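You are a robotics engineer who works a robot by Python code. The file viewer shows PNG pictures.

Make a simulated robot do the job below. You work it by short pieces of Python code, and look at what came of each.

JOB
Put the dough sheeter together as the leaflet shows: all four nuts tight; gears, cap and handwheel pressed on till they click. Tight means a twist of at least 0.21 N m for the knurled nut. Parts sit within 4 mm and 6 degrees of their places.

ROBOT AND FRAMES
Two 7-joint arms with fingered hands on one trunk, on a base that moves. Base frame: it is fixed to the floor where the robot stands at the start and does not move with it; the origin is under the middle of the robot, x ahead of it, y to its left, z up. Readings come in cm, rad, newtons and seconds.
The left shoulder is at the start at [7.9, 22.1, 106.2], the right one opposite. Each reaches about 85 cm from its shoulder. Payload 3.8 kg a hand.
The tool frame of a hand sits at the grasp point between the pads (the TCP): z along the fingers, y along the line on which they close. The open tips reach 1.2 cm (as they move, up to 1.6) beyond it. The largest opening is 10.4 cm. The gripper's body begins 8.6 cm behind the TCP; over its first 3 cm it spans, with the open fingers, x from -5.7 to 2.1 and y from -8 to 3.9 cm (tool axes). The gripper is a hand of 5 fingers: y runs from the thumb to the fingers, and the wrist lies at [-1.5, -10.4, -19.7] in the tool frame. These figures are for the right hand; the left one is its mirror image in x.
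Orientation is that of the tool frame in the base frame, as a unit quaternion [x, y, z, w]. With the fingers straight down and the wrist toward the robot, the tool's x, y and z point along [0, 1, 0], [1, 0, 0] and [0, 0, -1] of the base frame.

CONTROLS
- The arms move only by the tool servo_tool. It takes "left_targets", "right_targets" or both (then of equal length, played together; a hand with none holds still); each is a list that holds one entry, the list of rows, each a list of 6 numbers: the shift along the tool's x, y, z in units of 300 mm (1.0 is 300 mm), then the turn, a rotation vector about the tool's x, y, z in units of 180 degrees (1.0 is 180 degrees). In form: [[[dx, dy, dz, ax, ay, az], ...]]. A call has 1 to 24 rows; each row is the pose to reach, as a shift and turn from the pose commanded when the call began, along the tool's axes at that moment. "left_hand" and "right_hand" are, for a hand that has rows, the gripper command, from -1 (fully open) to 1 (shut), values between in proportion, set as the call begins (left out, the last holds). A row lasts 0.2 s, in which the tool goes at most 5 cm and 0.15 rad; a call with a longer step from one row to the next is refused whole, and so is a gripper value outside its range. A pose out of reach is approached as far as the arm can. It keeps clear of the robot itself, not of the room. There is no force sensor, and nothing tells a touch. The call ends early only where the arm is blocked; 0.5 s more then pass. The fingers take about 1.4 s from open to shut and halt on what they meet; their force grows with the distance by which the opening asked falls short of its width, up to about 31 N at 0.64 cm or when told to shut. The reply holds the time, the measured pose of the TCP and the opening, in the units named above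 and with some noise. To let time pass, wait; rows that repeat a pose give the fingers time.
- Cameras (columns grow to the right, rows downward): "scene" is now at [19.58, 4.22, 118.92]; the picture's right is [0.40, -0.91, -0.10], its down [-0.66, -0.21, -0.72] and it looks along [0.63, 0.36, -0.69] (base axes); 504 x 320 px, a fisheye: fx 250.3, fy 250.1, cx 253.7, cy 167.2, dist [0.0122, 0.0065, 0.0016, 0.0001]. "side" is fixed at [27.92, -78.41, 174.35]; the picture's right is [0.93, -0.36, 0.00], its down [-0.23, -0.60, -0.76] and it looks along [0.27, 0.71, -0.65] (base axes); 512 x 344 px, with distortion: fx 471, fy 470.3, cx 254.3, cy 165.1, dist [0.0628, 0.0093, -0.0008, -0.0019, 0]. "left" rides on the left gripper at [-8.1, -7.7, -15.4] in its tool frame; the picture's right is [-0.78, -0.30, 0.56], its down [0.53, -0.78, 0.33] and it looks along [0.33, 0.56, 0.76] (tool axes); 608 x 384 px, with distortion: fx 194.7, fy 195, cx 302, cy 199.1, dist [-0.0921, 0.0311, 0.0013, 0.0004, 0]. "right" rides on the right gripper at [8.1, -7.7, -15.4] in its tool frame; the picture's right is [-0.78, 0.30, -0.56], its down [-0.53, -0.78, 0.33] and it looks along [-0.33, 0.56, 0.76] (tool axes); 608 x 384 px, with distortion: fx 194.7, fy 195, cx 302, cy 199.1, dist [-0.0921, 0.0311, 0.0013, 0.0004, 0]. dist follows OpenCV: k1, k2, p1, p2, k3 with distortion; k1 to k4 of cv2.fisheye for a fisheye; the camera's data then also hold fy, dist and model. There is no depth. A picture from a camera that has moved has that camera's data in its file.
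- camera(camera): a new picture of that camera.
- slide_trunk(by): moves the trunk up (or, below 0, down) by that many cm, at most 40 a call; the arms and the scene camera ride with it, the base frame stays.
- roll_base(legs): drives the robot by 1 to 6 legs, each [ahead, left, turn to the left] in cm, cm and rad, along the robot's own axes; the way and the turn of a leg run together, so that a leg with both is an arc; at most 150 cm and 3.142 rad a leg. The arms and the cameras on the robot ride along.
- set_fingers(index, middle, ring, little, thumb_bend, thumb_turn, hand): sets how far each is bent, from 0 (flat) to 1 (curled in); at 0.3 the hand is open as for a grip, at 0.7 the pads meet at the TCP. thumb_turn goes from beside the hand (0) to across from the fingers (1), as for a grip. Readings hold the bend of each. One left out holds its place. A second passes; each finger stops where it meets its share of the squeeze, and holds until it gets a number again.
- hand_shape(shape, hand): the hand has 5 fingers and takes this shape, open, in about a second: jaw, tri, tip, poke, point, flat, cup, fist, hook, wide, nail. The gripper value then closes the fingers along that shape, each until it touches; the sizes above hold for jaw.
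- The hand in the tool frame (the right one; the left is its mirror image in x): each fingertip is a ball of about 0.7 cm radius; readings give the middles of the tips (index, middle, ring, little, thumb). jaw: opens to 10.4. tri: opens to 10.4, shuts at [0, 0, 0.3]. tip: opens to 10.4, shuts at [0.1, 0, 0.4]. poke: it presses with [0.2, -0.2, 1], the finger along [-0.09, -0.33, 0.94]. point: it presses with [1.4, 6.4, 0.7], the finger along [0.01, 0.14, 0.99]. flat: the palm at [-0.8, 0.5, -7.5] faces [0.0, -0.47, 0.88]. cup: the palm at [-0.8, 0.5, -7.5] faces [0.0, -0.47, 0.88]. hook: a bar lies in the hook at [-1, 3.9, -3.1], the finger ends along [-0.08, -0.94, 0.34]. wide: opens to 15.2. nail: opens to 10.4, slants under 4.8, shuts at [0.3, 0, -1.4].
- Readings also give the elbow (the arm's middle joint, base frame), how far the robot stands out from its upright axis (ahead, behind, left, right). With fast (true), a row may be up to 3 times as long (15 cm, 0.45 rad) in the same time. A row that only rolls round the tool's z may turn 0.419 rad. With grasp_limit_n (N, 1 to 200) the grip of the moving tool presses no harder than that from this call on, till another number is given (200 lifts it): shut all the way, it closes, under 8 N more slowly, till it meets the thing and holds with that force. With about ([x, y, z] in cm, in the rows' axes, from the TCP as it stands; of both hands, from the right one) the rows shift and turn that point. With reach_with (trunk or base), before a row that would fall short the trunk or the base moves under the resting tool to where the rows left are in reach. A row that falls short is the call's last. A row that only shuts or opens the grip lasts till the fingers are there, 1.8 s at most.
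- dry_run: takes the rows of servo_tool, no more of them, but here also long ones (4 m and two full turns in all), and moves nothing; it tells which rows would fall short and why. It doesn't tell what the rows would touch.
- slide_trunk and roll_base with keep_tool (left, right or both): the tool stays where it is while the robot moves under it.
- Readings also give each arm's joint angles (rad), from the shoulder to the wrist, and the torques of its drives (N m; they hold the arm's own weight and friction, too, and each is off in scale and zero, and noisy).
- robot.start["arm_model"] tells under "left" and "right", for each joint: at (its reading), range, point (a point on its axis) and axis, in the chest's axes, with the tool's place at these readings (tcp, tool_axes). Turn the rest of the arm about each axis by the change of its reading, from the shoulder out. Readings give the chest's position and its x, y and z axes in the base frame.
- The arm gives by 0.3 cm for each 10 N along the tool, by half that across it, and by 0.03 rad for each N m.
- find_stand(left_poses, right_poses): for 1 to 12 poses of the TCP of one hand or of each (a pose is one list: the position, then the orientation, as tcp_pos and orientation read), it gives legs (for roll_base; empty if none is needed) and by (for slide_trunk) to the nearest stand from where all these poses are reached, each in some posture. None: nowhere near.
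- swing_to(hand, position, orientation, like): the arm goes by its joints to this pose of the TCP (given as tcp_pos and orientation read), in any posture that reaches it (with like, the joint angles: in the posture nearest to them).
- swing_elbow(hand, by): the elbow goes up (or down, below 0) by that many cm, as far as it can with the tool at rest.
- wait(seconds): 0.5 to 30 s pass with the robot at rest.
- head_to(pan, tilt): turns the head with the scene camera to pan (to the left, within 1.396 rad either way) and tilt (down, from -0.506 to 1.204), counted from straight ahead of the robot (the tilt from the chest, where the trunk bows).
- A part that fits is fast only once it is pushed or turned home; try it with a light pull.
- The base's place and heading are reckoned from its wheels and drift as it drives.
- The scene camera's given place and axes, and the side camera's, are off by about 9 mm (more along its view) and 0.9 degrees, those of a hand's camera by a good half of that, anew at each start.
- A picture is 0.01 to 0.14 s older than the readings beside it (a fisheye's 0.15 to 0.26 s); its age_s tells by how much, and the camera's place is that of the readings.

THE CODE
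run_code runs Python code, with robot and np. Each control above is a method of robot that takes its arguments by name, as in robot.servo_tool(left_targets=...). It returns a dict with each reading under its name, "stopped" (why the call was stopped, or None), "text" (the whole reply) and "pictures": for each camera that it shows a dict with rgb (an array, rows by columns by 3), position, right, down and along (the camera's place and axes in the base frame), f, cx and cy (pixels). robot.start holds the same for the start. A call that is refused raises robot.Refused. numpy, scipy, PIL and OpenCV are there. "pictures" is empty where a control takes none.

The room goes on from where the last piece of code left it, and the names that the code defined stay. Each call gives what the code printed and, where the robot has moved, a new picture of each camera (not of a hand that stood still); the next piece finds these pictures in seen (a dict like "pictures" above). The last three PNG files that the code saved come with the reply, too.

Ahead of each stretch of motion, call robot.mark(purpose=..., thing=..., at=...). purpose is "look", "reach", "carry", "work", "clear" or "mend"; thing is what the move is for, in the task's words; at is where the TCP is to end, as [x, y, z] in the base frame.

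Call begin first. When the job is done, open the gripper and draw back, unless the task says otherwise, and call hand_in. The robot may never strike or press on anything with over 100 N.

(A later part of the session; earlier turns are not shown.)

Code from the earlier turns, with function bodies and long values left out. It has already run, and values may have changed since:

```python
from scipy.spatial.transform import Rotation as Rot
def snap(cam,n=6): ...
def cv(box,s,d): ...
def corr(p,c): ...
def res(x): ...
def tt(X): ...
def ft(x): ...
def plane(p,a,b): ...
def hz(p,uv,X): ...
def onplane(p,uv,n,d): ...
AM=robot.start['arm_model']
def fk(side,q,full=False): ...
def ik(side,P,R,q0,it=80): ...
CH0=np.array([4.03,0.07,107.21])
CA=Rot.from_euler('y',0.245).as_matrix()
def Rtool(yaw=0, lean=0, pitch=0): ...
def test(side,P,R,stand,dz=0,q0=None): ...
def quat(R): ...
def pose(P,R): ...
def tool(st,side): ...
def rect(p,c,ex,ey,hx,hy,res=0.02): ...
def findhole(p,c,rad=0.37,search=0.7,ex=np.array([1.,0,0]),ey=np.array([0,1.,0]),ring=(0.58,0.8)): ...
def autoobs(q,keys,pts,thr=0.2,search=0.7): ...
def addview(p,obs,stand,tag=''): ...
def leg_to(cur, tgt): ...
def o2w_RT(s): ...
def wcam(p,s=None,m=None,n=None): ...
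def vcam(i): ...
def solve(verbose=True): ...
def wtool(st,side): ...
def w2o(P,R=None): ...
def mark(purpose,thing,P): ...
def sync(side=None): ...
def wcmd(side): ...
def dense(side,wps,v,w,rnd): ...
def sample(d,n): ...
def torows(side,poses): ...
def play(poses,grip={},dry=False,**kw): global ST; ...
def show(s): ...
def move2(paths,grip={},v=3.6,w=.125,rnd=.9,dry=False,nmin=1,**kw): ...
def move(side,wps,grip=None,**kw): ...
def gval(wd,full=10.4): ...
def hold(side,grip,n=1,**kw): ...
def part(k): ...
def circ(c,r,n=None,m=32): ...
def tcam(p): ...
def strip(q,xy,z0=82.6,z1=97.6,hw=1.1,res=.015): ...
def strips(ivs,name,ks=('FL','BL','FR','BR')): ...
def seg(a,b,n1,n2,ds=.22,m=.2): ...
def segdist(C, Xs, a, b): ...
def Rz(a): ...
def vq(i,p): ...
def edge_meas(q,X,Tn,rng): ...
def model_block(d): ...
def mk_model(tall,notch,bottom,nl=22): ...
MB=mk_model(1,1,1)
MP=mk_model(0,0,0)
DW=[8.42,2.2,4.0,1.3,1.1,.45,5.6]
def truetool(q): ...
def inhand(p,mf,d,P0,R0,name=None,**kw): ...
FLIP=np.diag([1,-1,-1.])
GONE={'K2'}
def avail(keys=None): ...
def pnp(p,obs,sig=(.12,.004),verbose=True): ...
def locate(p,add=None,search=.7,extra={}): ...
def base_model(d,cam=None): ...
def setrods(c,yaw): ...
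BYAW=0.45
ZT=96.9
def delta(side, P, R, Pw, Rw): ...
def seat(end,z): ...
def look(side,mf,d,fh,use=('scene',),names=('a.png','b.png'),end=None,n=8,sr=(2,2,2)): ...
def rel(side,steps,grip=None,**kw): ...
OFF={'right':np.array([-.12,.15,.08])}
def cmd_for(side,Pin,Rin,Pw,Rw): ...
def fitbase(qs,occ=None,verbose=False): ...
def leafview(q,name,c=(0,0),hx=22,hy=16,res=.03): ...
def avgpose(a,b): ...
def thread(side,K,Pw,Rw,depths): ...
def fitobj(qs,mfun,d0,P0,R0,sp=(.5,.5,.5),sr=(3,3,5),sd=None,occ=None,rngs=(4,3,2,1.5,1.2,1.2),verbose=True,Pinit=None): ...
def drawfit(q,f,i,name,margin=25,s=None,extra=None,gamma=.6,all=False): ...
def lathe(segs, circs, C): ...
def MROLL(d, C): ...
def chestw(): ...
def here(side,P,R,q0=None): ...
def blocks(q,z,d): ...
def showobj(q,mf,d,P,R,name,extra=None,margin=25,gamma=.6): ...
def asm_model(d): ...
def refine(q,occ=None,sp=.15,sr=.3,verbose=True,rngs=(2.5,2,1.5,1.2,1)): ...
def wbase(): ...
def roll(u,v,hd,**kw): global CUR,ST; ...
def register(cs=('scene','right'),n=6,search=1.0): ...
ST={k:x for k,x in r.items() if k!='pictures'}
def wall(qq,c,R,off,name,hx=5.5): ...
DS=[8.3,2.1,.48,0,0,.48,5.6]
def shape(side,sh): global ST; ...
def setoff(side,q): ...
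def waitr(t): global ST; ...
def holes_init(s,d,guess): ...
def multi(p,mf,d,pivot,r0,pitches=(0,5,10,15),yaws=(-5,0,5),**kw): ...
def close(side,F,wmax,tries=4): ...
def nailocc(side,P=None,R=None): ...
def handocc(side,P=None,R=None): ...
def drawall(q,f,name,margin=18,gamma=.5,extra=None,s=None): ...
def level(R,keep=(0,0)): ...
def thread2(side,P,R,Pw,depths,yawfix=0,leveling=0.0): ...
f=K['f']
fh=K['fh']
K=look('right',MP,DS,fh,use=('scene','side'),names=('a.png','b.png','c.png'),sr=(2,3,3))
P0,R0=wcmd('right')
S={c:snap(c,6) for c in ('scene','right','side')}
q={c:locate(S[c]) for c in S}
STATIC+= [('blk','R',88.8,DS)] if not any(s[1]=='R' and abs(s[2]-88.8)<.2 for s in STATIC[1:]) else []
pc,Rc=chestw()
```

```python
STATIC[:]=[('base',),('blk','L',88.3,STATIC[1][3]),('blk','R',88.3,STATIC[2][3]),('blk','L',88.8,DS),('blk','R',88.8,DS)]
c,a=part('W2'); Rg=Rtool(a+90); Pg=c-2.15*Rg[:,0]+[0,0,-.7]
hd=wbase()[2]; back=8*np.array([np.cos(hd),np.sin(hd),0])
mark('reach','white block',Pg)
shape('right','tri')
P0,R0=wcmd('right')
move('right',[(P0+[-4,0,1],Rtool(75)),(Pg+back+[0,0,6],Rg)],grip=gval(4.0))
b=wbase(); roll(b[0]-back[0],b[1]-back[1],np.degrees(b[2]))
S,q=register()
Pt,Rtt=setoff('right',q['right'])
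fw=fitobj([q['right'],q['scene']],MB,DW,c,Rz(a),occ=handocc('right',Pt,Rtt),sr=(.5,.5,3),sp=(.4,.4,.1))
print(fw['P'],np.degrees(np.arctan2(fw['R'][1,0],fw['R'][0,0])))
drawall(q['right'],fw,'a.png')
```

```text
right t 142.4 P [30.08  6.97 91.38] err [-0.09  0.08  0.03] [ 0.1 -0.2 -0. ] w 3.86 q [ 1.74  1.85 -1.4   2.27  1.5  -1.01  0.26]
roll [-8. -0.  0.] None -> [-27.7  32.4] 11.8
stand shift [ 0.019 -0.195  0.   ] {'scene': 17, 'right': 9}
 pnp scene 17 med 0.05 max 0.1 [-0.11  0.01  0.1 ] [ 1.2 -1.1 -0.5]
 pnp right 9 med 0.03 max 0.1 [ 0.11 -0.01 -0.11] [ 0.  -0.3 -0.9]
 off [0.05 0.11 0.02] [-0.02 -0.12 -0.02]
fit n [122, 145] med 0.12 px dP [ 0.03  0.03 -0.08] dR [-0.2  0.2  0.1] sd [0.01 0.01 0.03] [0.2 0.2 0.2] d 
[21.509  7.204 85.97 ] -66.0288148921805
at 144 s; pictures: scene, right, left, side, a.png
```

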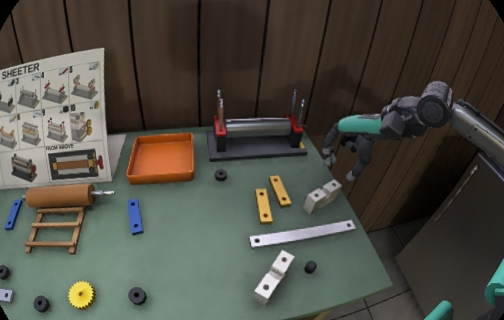

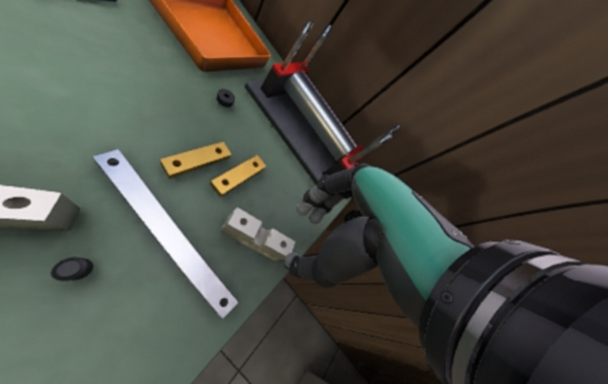

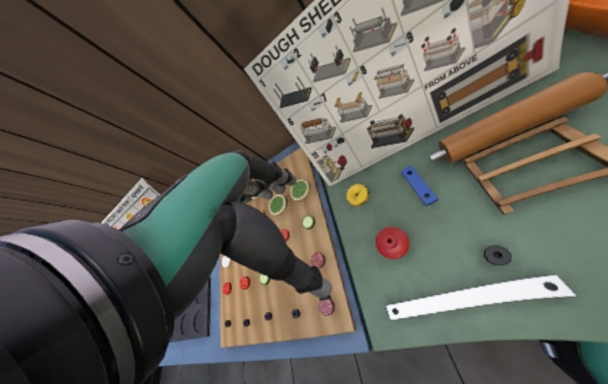

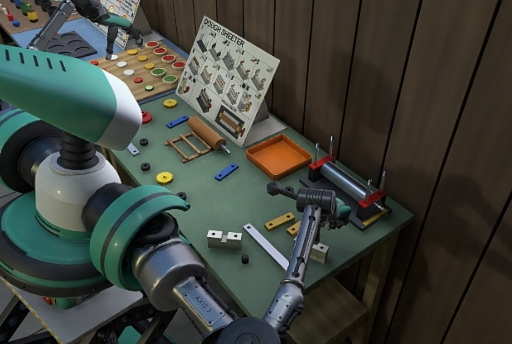

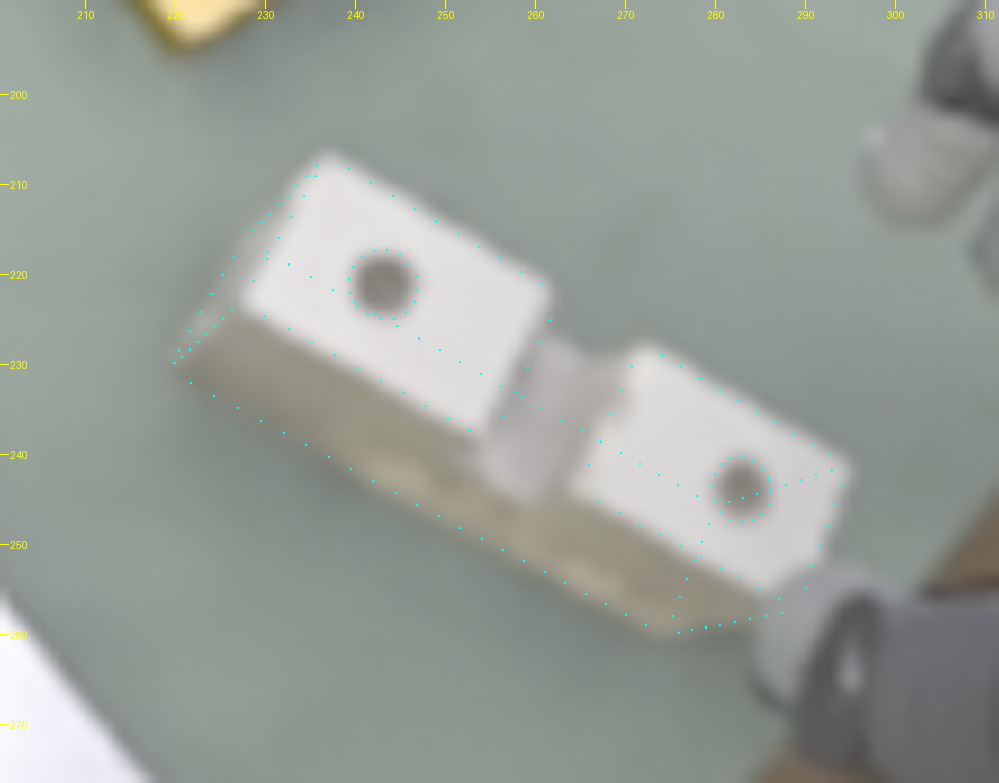

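```python
c=np.r_[fw['P'][:2],86.03]; a=np.degrees(np.arctan2(fw['R'][1,0],fw['R'][0,0]))
Rg=Rtool(a+90); Pg=c-2.15*Rg[:,0]+.1*Rg[:,1]+[0,0,-.7]-OFF['right']
move('right',[(Pg+[0,0,2.5],Rg),(Pg,Rg,.5)],v=2.5)
close('right',14,2.5)
mark('carry','white block',seat('L',92))
rel('right',[[0,0,.6],[0,0,2],[0,0,4.5],[0,0,7]])
GONE.add('W2')
p=snap('right',6); Rin=FLIP@Rot.from_rotvec(np.radians([.7,2.5,-1.5])).as_matrix()
fh=inhand(p,MB,DW,[2.15,-.1,-.65],Rin,'a.png')
```

```text
right t 145.8 P [22.35  5.05 85.29] err [-0.07 -0.12 -0.02] [ 0.1 -0.2 -0.1] w 3.86 q [ 1.63  1.84 -1.51  2.26  1.37 -0.83  0.29]
right t 147.1 P [22.36  5.04 85.33] err [-0.06 -0.13  0.02] [ 0.   0.  -0.1] w 1.64 q [ 1.63  1.84 -1.51  2.26  1.37 -0.84  0.29]
[[0.83, 1.61, 0.44], [-0.9, 1.56, 0.32], [-2.52, -0.69, -5.67], [-3.62, -0.81, -6.41], [-0.03, -1.65, 0.37]]
right t 148.4 P [22.32  5.33 92.44] err [-0.11  0.16  0.13] [ 0.  -0.2 -0.1] w 1.63 q [ 1.7   1.84 -1.33  2.26  1.52 -1.03  0.26]
fit n [90] med 0.08 px dP [ 0.05  0.   -0.07] dR [ 1.  -0.2  1.5] sd [0.01 0.03 0.06] [0.3 0.5 0.3] d 
 in tool [ 2.2  -0.1  -0.58] rot [ 1.7  2.3 -0. ]
at 148 s; pictures: scene, right, side, a.png
```

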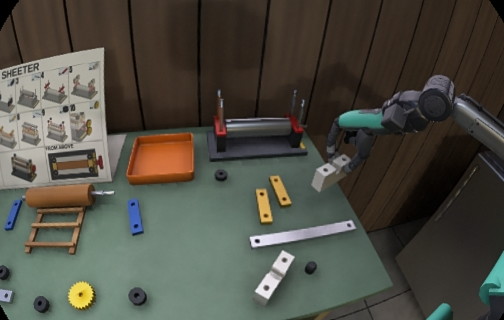

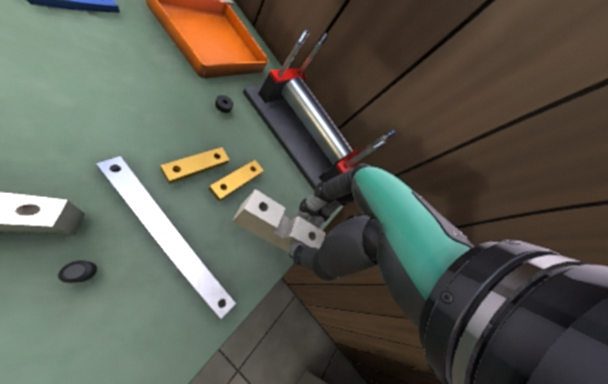

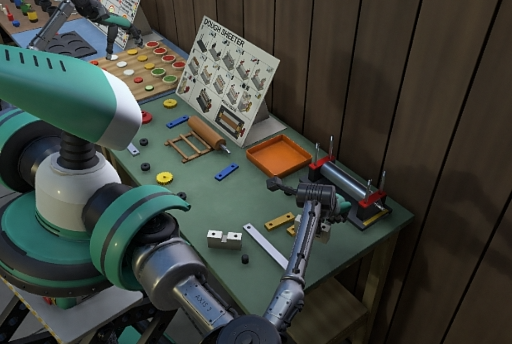

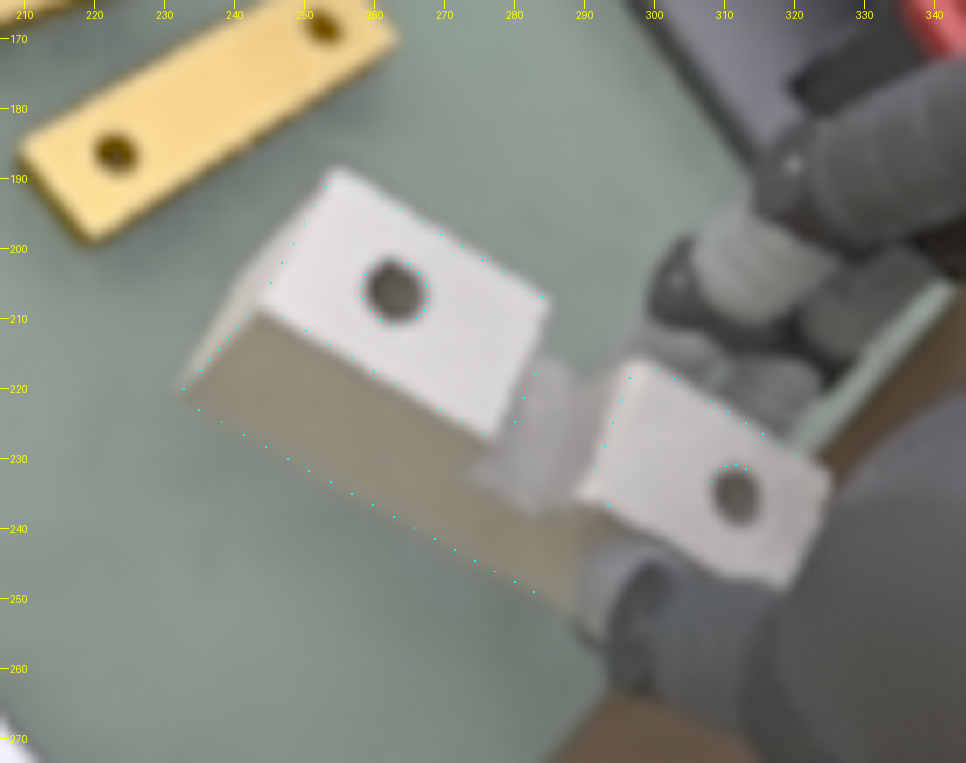

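```python
ASM=(-19.7,33.6,11.7)
roll(*ASM); S,q=register(); setoff('right',q['right'])
T=cmd_for('right',fh['P'],fh['R'],seat('L',ZT+3.95+.75)+[.05,-.03,0],Rz(BYAW+180))
print(T); here('right',*T)
P0,R0=wcmd('right')
move('right',[(P0+[1.5,5,8.5],Rtool(50)),(T[0]+[-3,-1.5,1],T[1]),(T[0],T[1],.5)])
K=look('right',MB,DW,fh,use=('scene','side'),names=('a.png','b.png','c.png'))
```

```text
roll [ 8.05 -0.24 -0.  ] None -> [-19.5  33.5] 11.7
stand shift [ 0.187  0.025 -0.001] {'scene': 9, 'right': 5}
 pnp scene 10 med 0.03 max 0.2 [ 0.03  0.05 -0.07] [-0.9  0.8 -0.1]
 pnp right 5 med 0.04 max 0.1 [-0.01 -0.01  0.01] [0.3 1.1 0.1]
 off [-0.03  0.16 -0.13] [-0.02  0.01  0.11]
(array([ 45.111,  26.383, 101.068]), array([[-0.999, -0.008, -0.04 ],
       [-0.009,  1.   ,  0.03 ],
       [ 0.04 ,  0.03 , -0.999]]))
right [ 45.1  26.4 101.1] err 0.0 0.0 d 57 [ 1.79  0.68 -1.12  1.05  1.93 -1.6  -0.91] elbow [ 20.   2. 109.]
right t 153.1 P [ 45.24  26.28 100.74] err [ 0.13 -0.1  -0.33] [-0.1 -0.1  0.1] w 1.63 q [ 1.81  0.7  -1.18  1.05  1.97 -1.57 -0.93]
 pnp right 8 med 0.06 max 0.3 [-0.1   0.19 -0.02] [-4.3  4.   1.1]
 pnp scene 10 med 0.03 max 0.1 [-0.06 -0.02  0.06] [0.7 1.1 0.6]
 pnp side 9 med 0.10 max 0.2 [0. 0. 0.] [ 0. -0.  0.]
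 true-cmd [-0.04  0.14 -0.39] [-0.11  0.06  0.19]
fit n [88] med 0.11 px dP [-0.01  0.01 -0.02] dR [ 0.1  1.1 -0.5] sd [0.01 0.04 0.07] [0.3 0.6 0.4] d 
 in tool [ 2.19 -0.11 -0.56] rot [ 1.8  3.4 -0.5]
fit n [88, 131, 119] med 0.17 px dP [0.04 0.03 0.02] dR [-0.1 -1.   0.3] sd [0.01 0.01 0.01] [0.2 0.2 0.2] d 
  hand bottom holes off [[0.12, -0.09], [0.12, -0.07]] z [97.38 97.28] tilt [-1.   0.2]
  joint bottom holes off [[0.01, -0.1], [0.01, -0.11]] z [97.35 97.35] tilt [-0.   0.1]
at 153 s; pictures: scene, right, left, side, a.png, b.png, c.png
```

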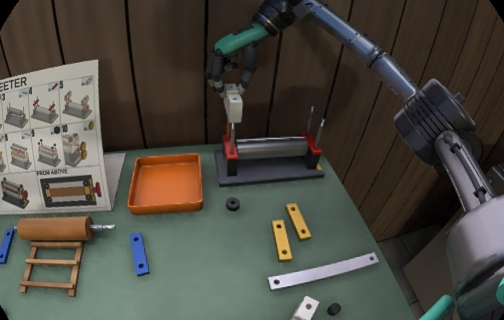

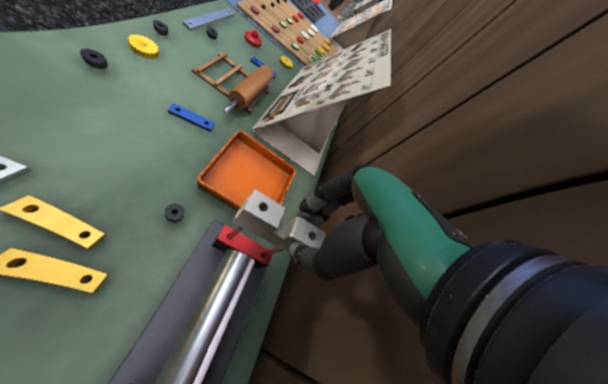

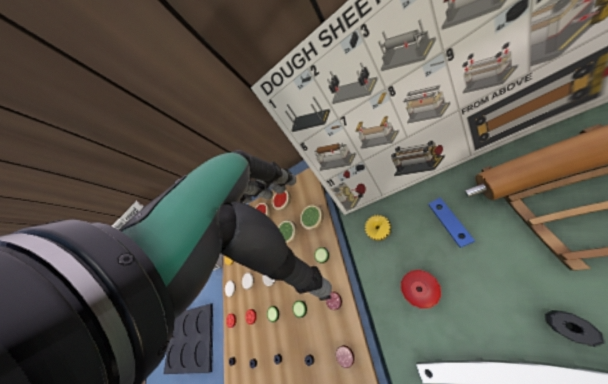

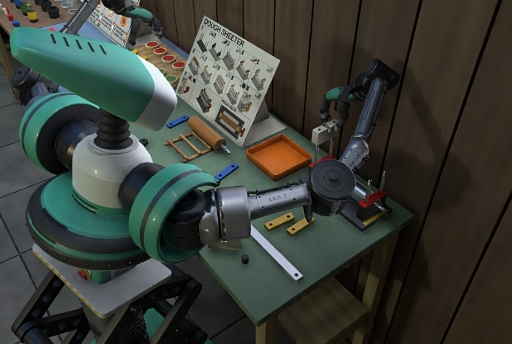

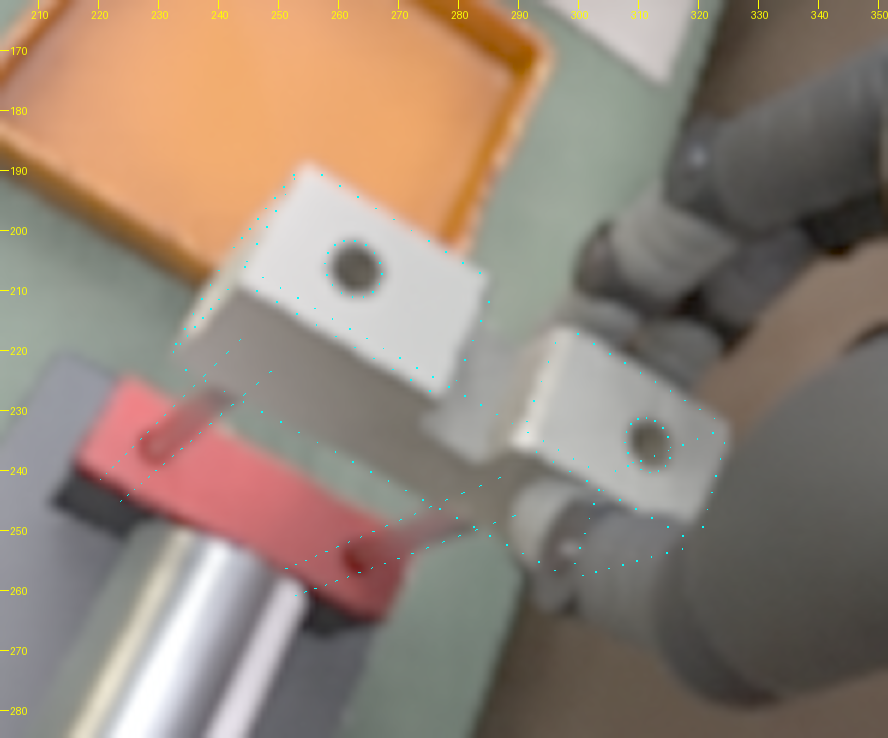

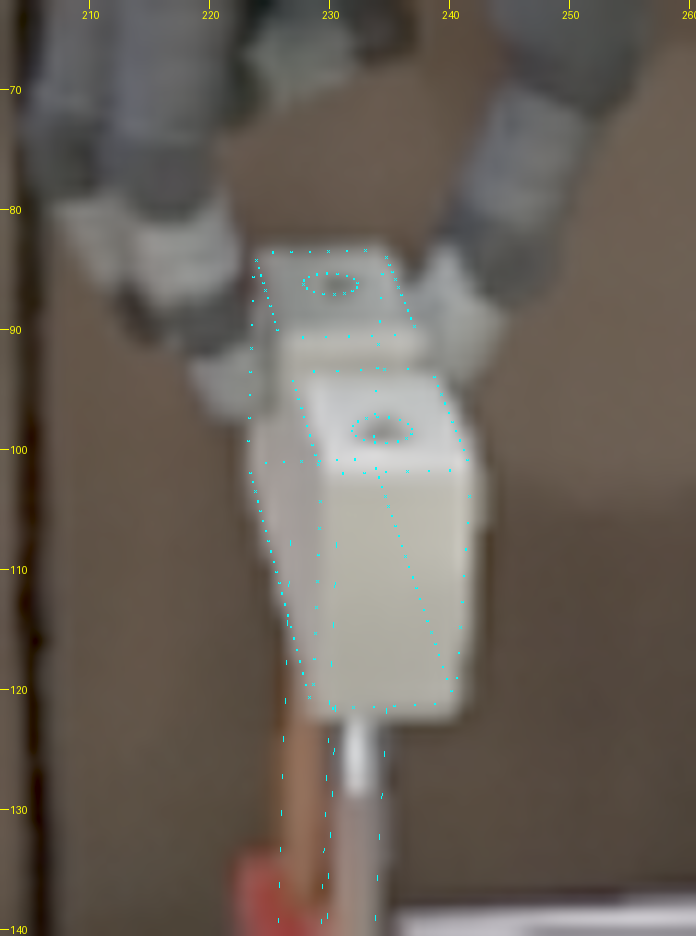

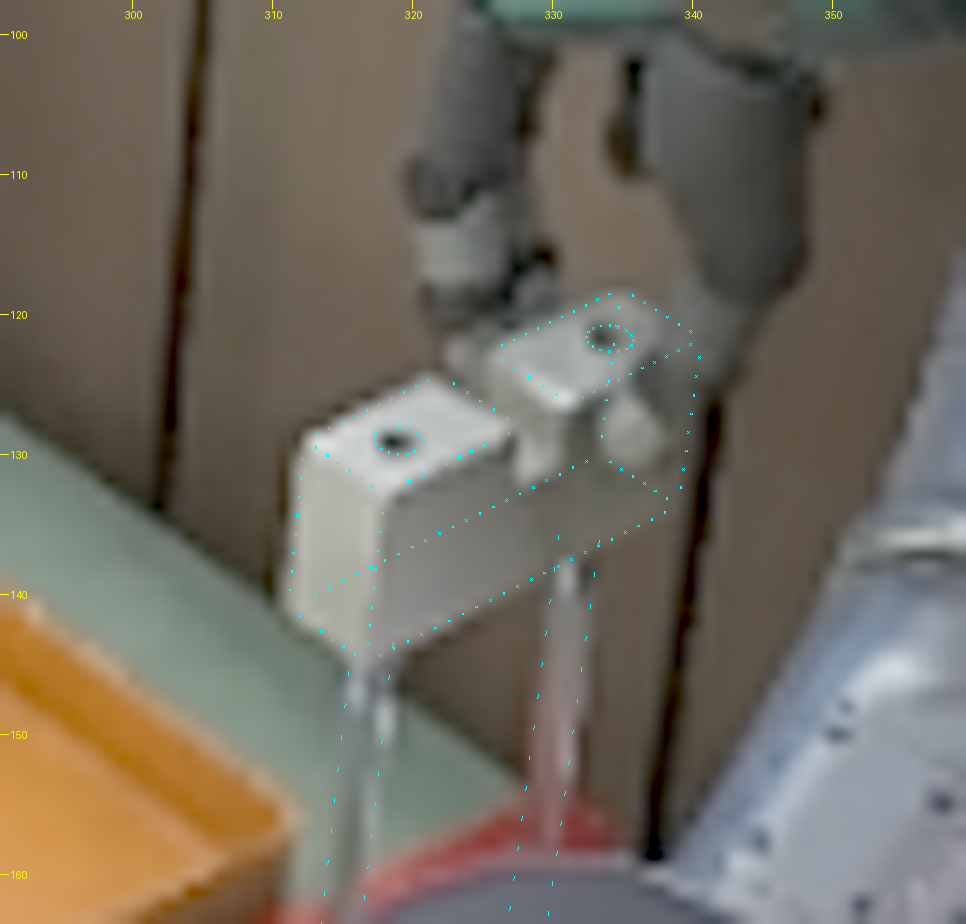

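```python
f=K['f']; fh=K['fh']
r=thread2('right',f['P']+f['R']@[0,0,-3.95],f['R'],seat('L',0)+[.03,-.02,0],[0,.2,.5,.8,1.2,1.7,2.3])
print(ST['right_joint torques'])
p=snap('right',4); f2=inhand(p,MB,DW,fh['P'],fh['R'],'a.png')
```

```text
corr [0.02 0.08 0.  ] [ 0.  -0.  -0.1]
right t 155.4 P [45.3  26.59 98.64] err [ 0.17  0.12 -0.13] [ 0.1 -0.2  0. ] w 1.63 q [ 1.8   0.72 -1.23  1.09  2.   -1.52 -0.94]
[18.93, -0.19, 8.53, 0.05, 0.77, 0.4, -0.09]
fit n [79] med 0.09 px dP [-0.   -0.04 -0.03] dR [ 0.4  0.1 -0.1] sd [0.01 0.04 0.06] [0.3 0.6 0.4] d 
 in tool [ 2.18 -0.08 -0.53] rot [ 2.2  3.4 -0.6]
at 155 s; pictures: scene, right, side, a.png
```

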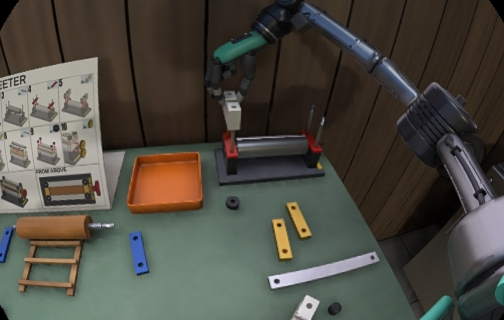

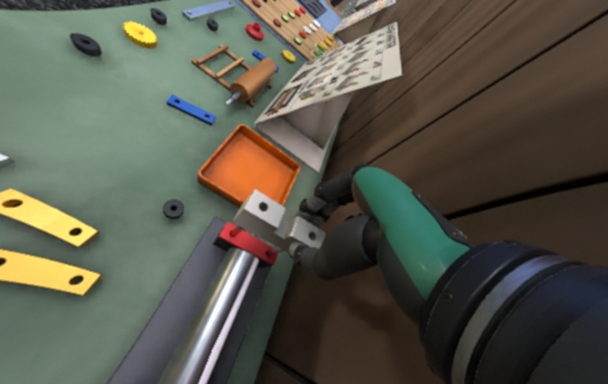

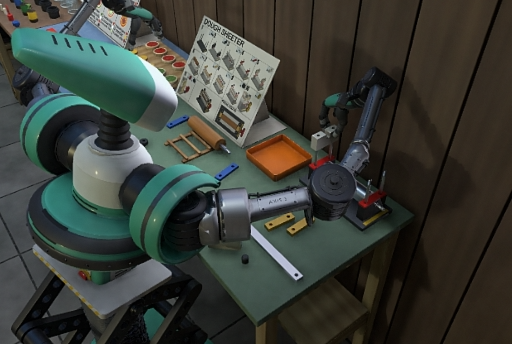

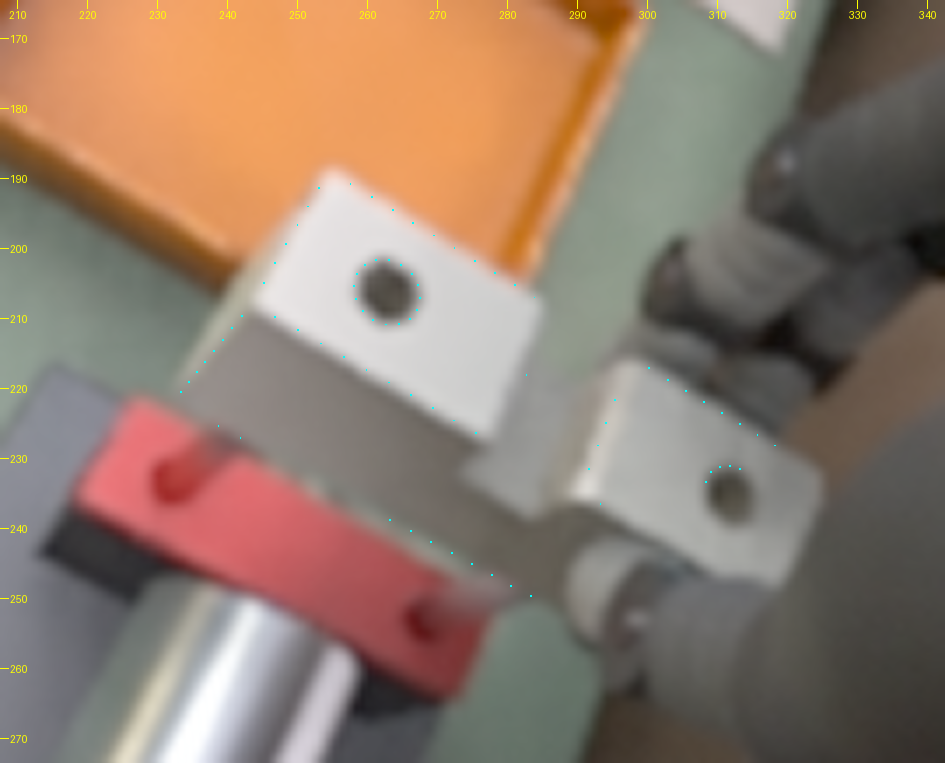

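```python
rel('right',[[-.02,-.08,-.8],[-.03,-.1,-2.2],[-.03,-.1,-3.8],[-.03,-.1,-5.2],[-.03,-.1,-6.0],[-.03,-.1,-6.35]])
print(ST['right_joint torques'])
P0,R0=wcmd('right'); mark('clear','white block',P0+[0,0,7.5])
hold('right',gval(4.0))
rel('right',[[0,0,1.5],[0,0,4.5],[0,0,7.5]])
S={c:snap(c,6) for c in ('scene','right')}
q={c:locate(S[c]) for c in S}
fw=fitobj([q['right'],q['scene']],MB,DW,seat('L',92.75),Rz(BYAW+180),occ=handocc('right',*truetool(q['right'])),sp=(.2,.2,.3),sr=(1,1,1))
print(fw['P'],seat('L',92.75))
for c,nm in zip(S,('a.png','b.png')): drawall(q[c],fw,nm)
```

```text
right t 157.0 P [45.15 26.44 92.26] err [ 0.05  0.07 -0.16] [ 0.1 -0.2  0. ] w 1.63 q [ 1.69  0.76 -1.26  1.16  1.99 -1.41 -0.99]
[17.71, 0.99, 7.86, 0.82, 1.01, -0.1, -0.05]
right t 158.5 P [45.09 26.48 92.15] err [-0.01  0.11 -0.27] [-0.  -0.1  0. ] w 3.98 q [ 1.69  0.76 -1.26  1.16  1.99 -1.41 -0.99]
right t 159.5 P [45.32 26.46 99.64] err [ 0.22  0.09 -0.28] [-0.   0.  -0.1] w 4.02 q [ 1.81  0.71 -1.21  1.07  1.98 -1.54 -0.93]
 pnp scene 10 med 0.03 max 0.2 [-0.05  0.05 -0.  ] [-0.9  0.3  0. ]
 pnp right 8 med 0.04 max 0.6 [-0.12  0.16 -0.1 ] [-2.2  0.6  0.4]
fit n [116, 132] med 0.16 px dP [0.02 0.02 0.27] dR [ 0.5 -0.4  0.8] sd [0.01 0.01 0.02] [0.2 0.3 0.1] d 
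[42.839 26.41  93.02 ] [42.86  26.435 92.75 ]
at 160 s; pictures: scene, right, side, a.png, b.png
```

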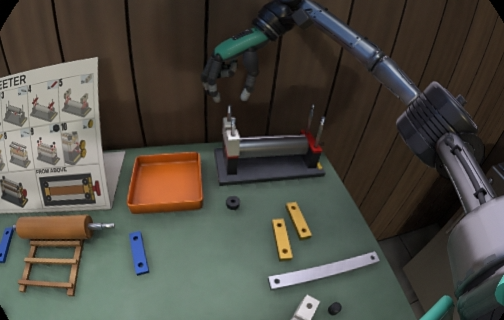

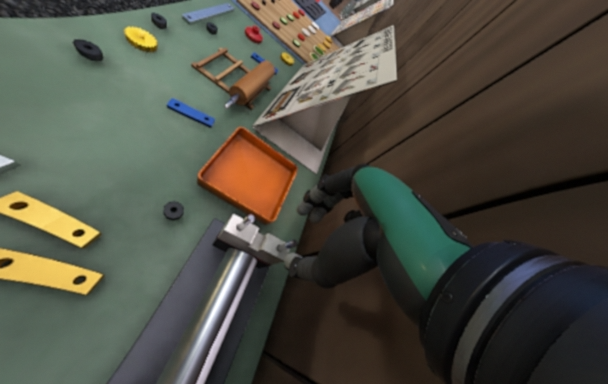

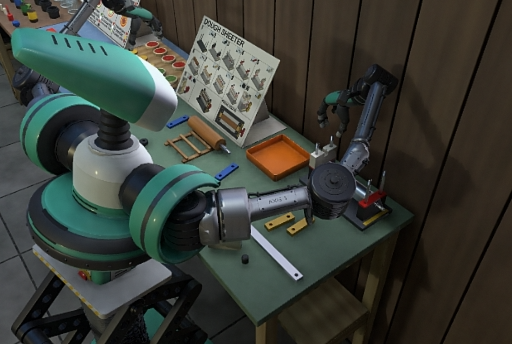

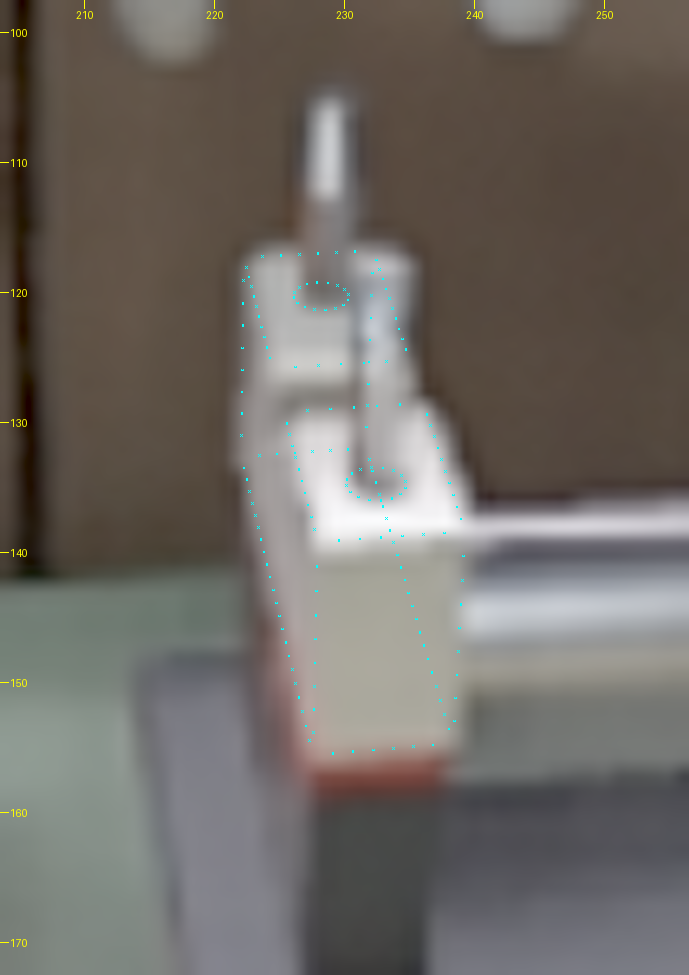

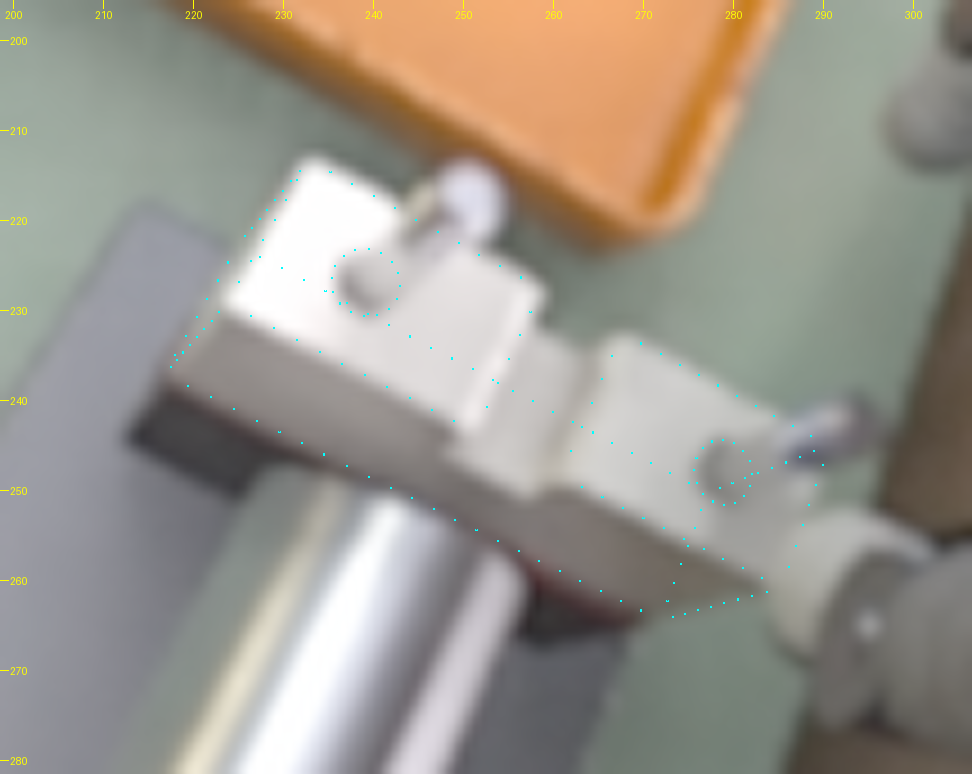

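```python
c,a=part('W1'); Rg=Rtool(a+90); Pg=c-2.15*Rg[:,0]+[0,0,-.7]
hd=wbase()[2]; e=np.array([np.cos(hd),np.sin(hd),0])
for bk in (15,17,19,21): here('right',Pg+bk*e+[0,0,6],Rg); here('right',Pg+bk*e,Rg)
back=20*e
mark('reach','white block',Pg)
P0,R0=wcmd('right')
move('right',[(P0+[-8,0,0],Rtool(75)),(Pg+back+[0,0,6],Rg)])
b=wbase(); roll(b[0]-back[0],b[1]-back[1],np.degrees(b[2]))
S,q=register()
Pt,Rtt=setoff('right',q['right'])
fw=fitobj([q['right'],q['scene']],MB,DW,c,Rz(a),occ=handocc('right',Pt,Rtt),sr=(.5,.5,3),sp=(.4,.4,.1))
print(fw['P'],np.degrees(np.arctan2(fw['R'][1,0],fw['R'][0,0])))
drawall(q['right'],fw,'a.png')
```

```text
right [22.2 23.7 91.4] err 1.6 0.04 d 25 [ 1.53  1.55 -1.15  2.51  1.42 -1.07  0.47] elbow [  2. -14. 108.]
right [22.2 23.7 85.4] err 1.9 0.04 d 25 [ 1.35  1.56 -1.23  2.51  1.18 -0.93  0.51] elbow [  2. -14. 107.]
right [24.2 24.1 91.4] err 0.0 0.0 d 26 [ 1.54  1.49 -1.17  2.48  1.4  -1.08  0.45] elbow [  3. -14. 107.]
right [24.2 24.1 85.4] err 0.0 0.0 d 26 [ 1.36  1.49 -1.23  2.49  1.19 -0.95  0.49] elbow [  3. -14. 106.]
right [26.2 24.5 91.4] err 0.0 0.0 d 28 [ 1.55  1.43 -1.18  2.41  1.4  -1.09  0.43] elbow [  5. -13. 107.]
right [26.2 24.5 85.4] err 0.0 0.0 d 28 [ 1.38  1.44 -1.23  2.42  1.21 -0.96  0.46] elbow [  5. -13. 106.]
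right [28.1 24.9 91.4] err 0.0 0.0 d 30 [ 1.55  1.37 -1.2   2.34  1.39 -1.1   0.41] elbow [  6. -12. 107.]
right [28.1 24.9 85.4] err 0.0 0.0 d 30 [ 1.39  1.38 -1.24  2.34  1.22 -0.98  0.43] elbow [  6. -12. 105.]
right t 161.8 P [27.12 24.73 91.02] err [-0.02  0.   -0.33] [ 0.1  0.1 -0.2] w 4.02 q [ 1.65  1.41 -1.31  2.38  1.38 -1.07  0.43]
roll [-20.   0.   0.] None -> [-38.5  28.9] 12.0
stand shift [-0.319  0.08  -0.001] {'scene': 14, 'right': 8}
 pnp scene 13 med 0.05 max 0.2 [-0.03 -0.02  0.08] [ 0.5 -0.1  0.8]
 pnp right 8 med 0.07 max 0.3 [ 0.02  0.02 -0.19] [-0.8 -2.6 -1.4]
 off [-0.04  0.15  0.02] [-0.05 -0.38  0.12]
fit n [120, 143] med 0.13 px dP [ 0.03  0.02 -0.07] dR [-0.7  0.3  0.1] sd [0.01 0.01 0.03] [0.2 0.2 0.1] d 
[ 6.042 22.163 85.989] -43.964232586805416
at 164 s; pictures: scene, right, left, side, a.png
```

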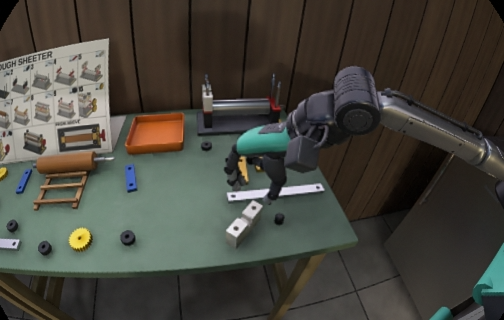

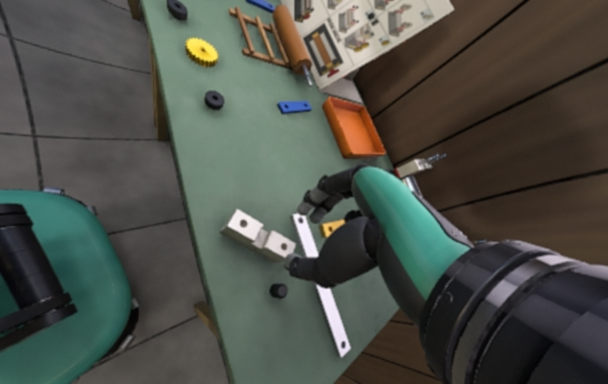

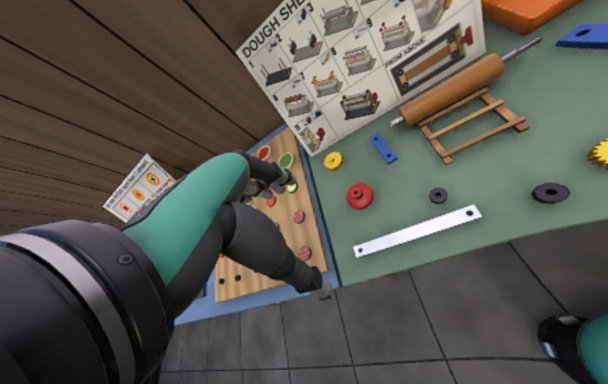

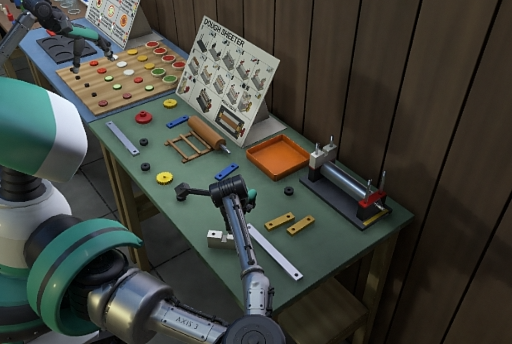

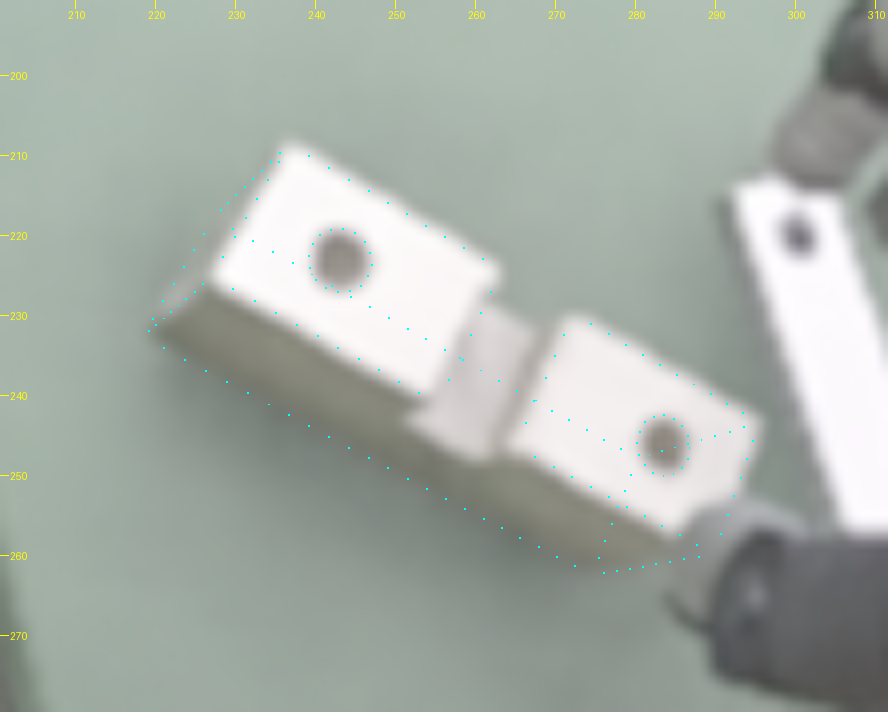

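```python
c=np.r_[fw['P'][:2],86.03]; a=np.degrees(np.arctan2(fw['R'][1,0],fw['R'][0,0]))
Rg=Rtool(a+90); Pg=c-2.15*Rg[:,0]+.1*Rg[:,1]+[0,0,-.7]-OFF['right']
move('right',[(Pg+[0,0,2.5],Rg),(Pg,Rg,.5)],v=2.5)
close('right',14,2.5)
mark('carry','white block',seat('R',92))
rel('right',[[0,0,.6],[0,0,2],[0,0,4.5],[0,0,7]])
GONE.add('W1')
p=snap('right',6)
fh=inhand(p,MB,DW,[2.15,-.1,-.6],FLIP@Rot.from_rotvec(np.radians([1.5,2.5,0])).as_matrix(),'a.png')
assert abs(fh['P'][2]+.6)<.4 and ST['right_gripper_width']>1.2
roll(*ASM); S,q=register(); setoff('right',q['right'])
```

```text
right t 165.7 P [ 7.69 20.61 85.49] err [-0.01  0.02  0.18] [-0.   0.2 -0.2] w 4.02 q [ 1.52  1.42 -1.38  2.38  1.22 -0.95  0.45]
right t 167.2 P [ 7.71 20.63 85.45] err [0.02 0.03 0.14] [ 0.1  0.1 -0.2] w 1.61 q [ 1.52  1.42 -1.38  2.38  1.22 -0.95  0.45]
[[1.07, 1.21, 0.57], [-0.9, 1.39, 0.36], [-2.5, -0.7, -5.81], [-3.7, -0.8, -6.38], [-0.06, -1.88, 0.27]]
right t 168.5 P [ 7.56 20.57 92.23] err [-0.13 -0.03 -0.08] [-0.1  0.1 -0.2] w 1.42 q [ 1.63  1.41 -1.24  2.38  1.42 -1.1   0.42]
fit n [69] med 0.35 px dP [ 0.01 -0.2  -0.56] dR [ 5.1  4.3 -3.4] sd [0.02 0.04 0.07] [0.6 0.7 0.6] d 
 in tool [ 2.13  0.09 -0.04] rot [ 6.5  6.8 -3.4]
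Traceback (most recent call last):
  File "code79", line 10, in <module>
    assert abs(fh['P'][2]+.6)<.4 and ST['right_gripper_width']>1.2
           ^^^^^^^^^^^^^^^^^^^^^^^^^^^^^^^^^^^^^^^^^^^^^^^^^^^^^^^
AssertionError
at 168 s; pictures: scene, right, side, a.png
```

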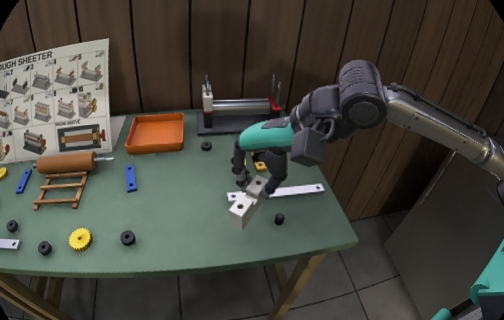

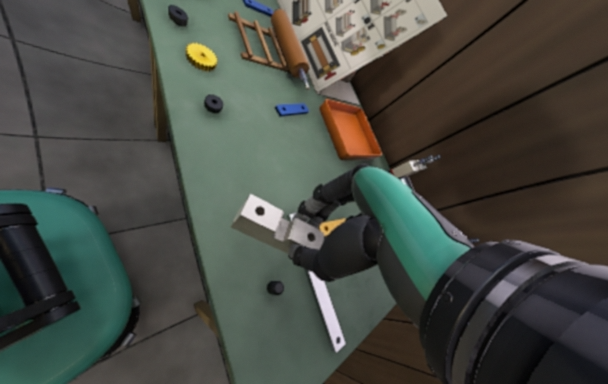

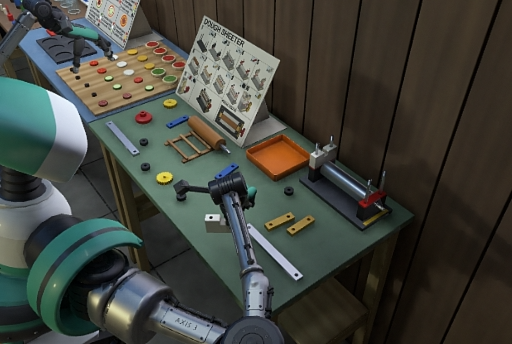

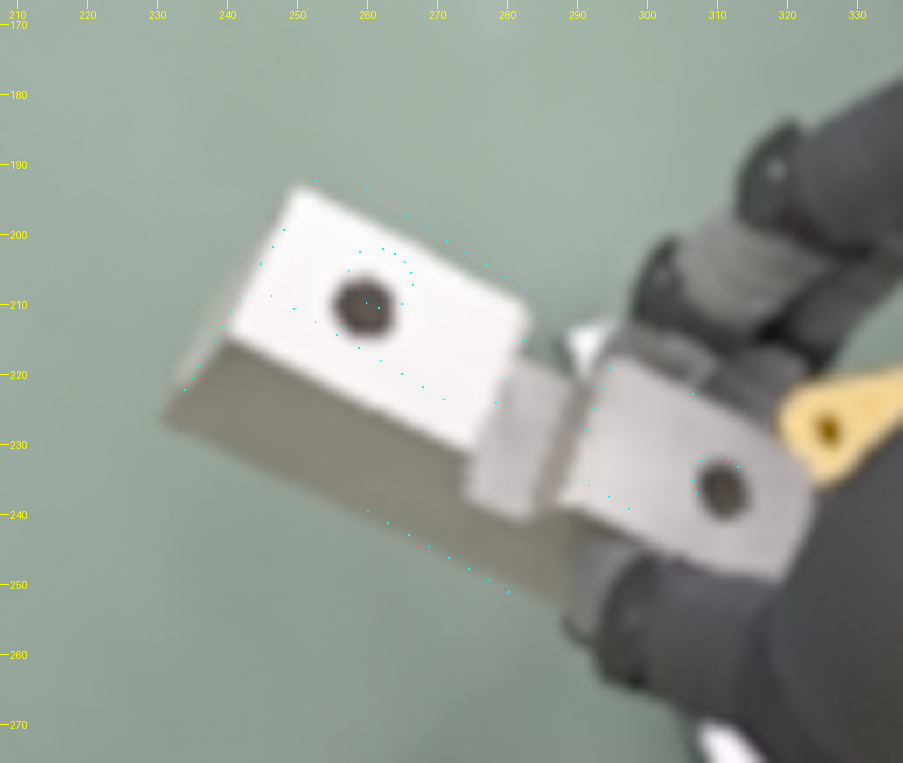

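```python
print(ST['right_fingertips'],ST['right_gripper_width'])
p=snap('right',8)
fh=multi(p,MB,DW,[0,-.3,-.6],[-2.15,0,0] if FLIP[0,0]<0 else [2.15,0,0],pitches=(0,4,8),yaws=(-3,0,4,8))
fh=inhand(p,MB,DW,fh['P'],fh['R'],'a.png',rngs=(2,1.5,1.2,1))
print(FLIP)
```

```text
[[0.96, 1.27, 0.47], [-0.78, 1.4, 0.23], [-2.52, -0.54, -6.48], [-3.69, -0.56, -6.96], [-0.02, -1.88, 0.39]] 1.42
 best 87 in tool [ 2.26 -0.4  -0.47] rot [1.6 3.3 3.4]
fit n [93] med 0.10 px dP [ 0. -0. -0.] dR [ 0. -0.  0.] sd [0.01 0.03 0.05] [0.3 0.5 0.3] d 
 in tool [ 2.26 -0.4  -0.46] rot [1.6 3.3 3.4]
[[ 1.  0.  0.]
 [ 0. -1.  0.]
 [ 0.  0. -1.]]
at 168 s; pictures: a.png
```

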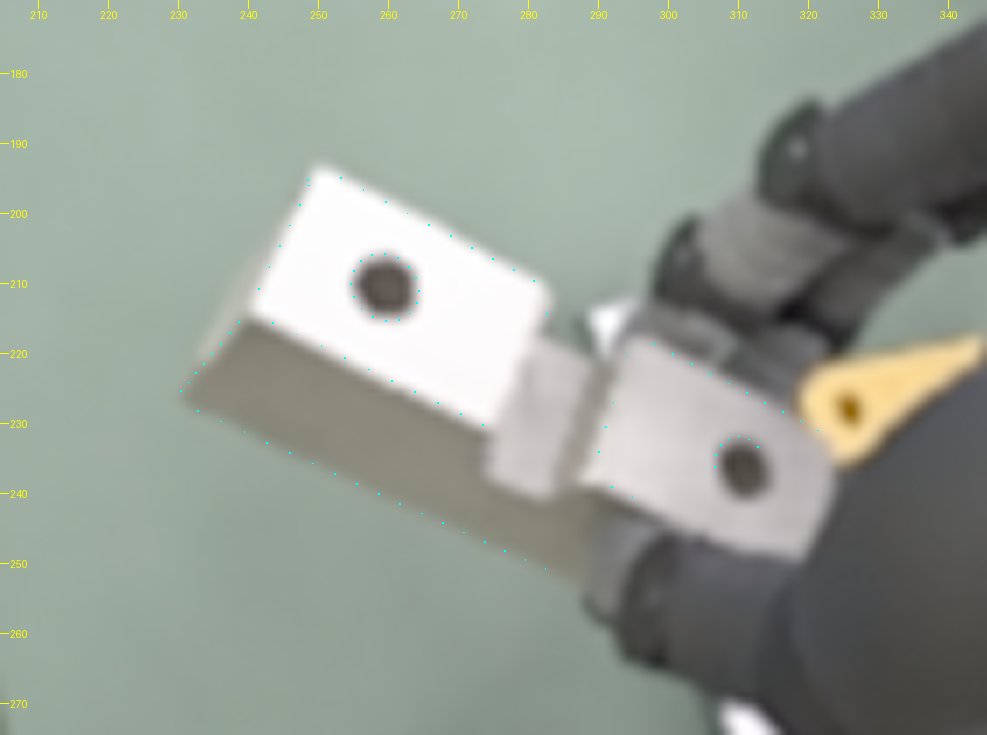

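```python
roll(*ASM); S,q=register(); setoff('right',q['right'])
fh=inhand(S['right'],MB,DW,fh['P'],fh['R'],rngs=(3,2,1.5,1.2,1))
OFF['right']=np.array([-.08,.05,0])
T=cmd_for('right',fh['P'],fh['R'],seat('R',ZT+3.95+.7)+[.04,0,0],Rz(BYAW+180))
here('right',*T)
P0,R0=wcmd('right')
move('right',[(P0+[3,-4,9],Rtool(62)),(T[0]+[-3,1.5,1],T[1]),(T[0],T[1],.5)])
K=look('right',MB,DW,fh,use=('scene','side'),names=('a.png','b.png','c.png'))
```

```text
roll [19.66  0.55 -0.  ] None -> [-18.8  34.2] 11.6
stand shift [-0.251  0.108  0.001] {'scene': 9, 'right': 7}
 pnp scene 9 med 0.02 max 0.1 [-0.01 -0.03  0.04] [-0.8 -0.1  0.5]
 pnp right 7 med 0.04 max 0.2 [ 0.01  0.03 -0.04] [-2.1 -1.2 -1.1]
 off [0.18 0.04 0.  ] [-0.13 -0.11  0.11]
fit n [94] med 0.09 px dP [-0.01 -0.01 -0.02] dR [-0.1  0.1 -0.1] sd [0.01 0.03 0.05] [0.3 0.6 0.3] d 
 in tool [ 2.25 -0.39 -0.45] rot [1.6 3.3 3.3]
right [ 45.4   7.6 101. ] err 0.0 0.0 d 59 [ 1.87  0.92 -1.21  0.84  2.01 -1.8  -1.22] elbow [ 16.  -3. 110.]
right t 173.5 P [ 45.05   7.62 100.87] err [-0.32 -0.02 -0.11] [-0.1  0.  -0.1] w 1.42 q [ 1.82  0.92 -1.11  0.85  1.95 -1.82 -1.2 ]
 pnp right 9 med 0.07 max 0.2 [-0.01  0.13  0.  ] [-0.6  0.1 -0.4]
 pnp scene 10 med 0.07 max 0.3 [ 0.12 -0.08  0.02] [-0.2 -1.4 -0.3]
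 pnp side 8 med 0.09 max 0.2 [0. 0. 0.] [ 0. -0. -0.]
 true-cmd [-0.05  0.04  0.04] [-0.02 -0.06 -0.12]
fit n [84] med 0.13 px dP [ 0.01 -0.08 -0.08] dR [ 0.3  1.7 -2.1] sd [0.02 0.03 0.06] [0.3 0.6 0.3] d 
 in tool [ 2.27 -0.32 -0.36] rot [1.7 5.1 1.3]
fit n [86, 124, 112] med 0.17 px dP [ 0.04  0.   -0.01] dR [ 0.2 -0.6  0.2] sd [0.01 0.01 0.01] [0.3 0.2 0.2] d 
  hand bottom holes off [[0.17, -0.05], [0.18, 0.16]] z [97.59 97.42] tilt [-1.8  0.3]
  joint bottom holes off [[0.09, -0.06], [0.09, 0.14]] z [97.56 97.44] tilt [-1.2  0.5]
at 173 s; pictures: scene, right, left, side, a.png, b.png, c.png
```

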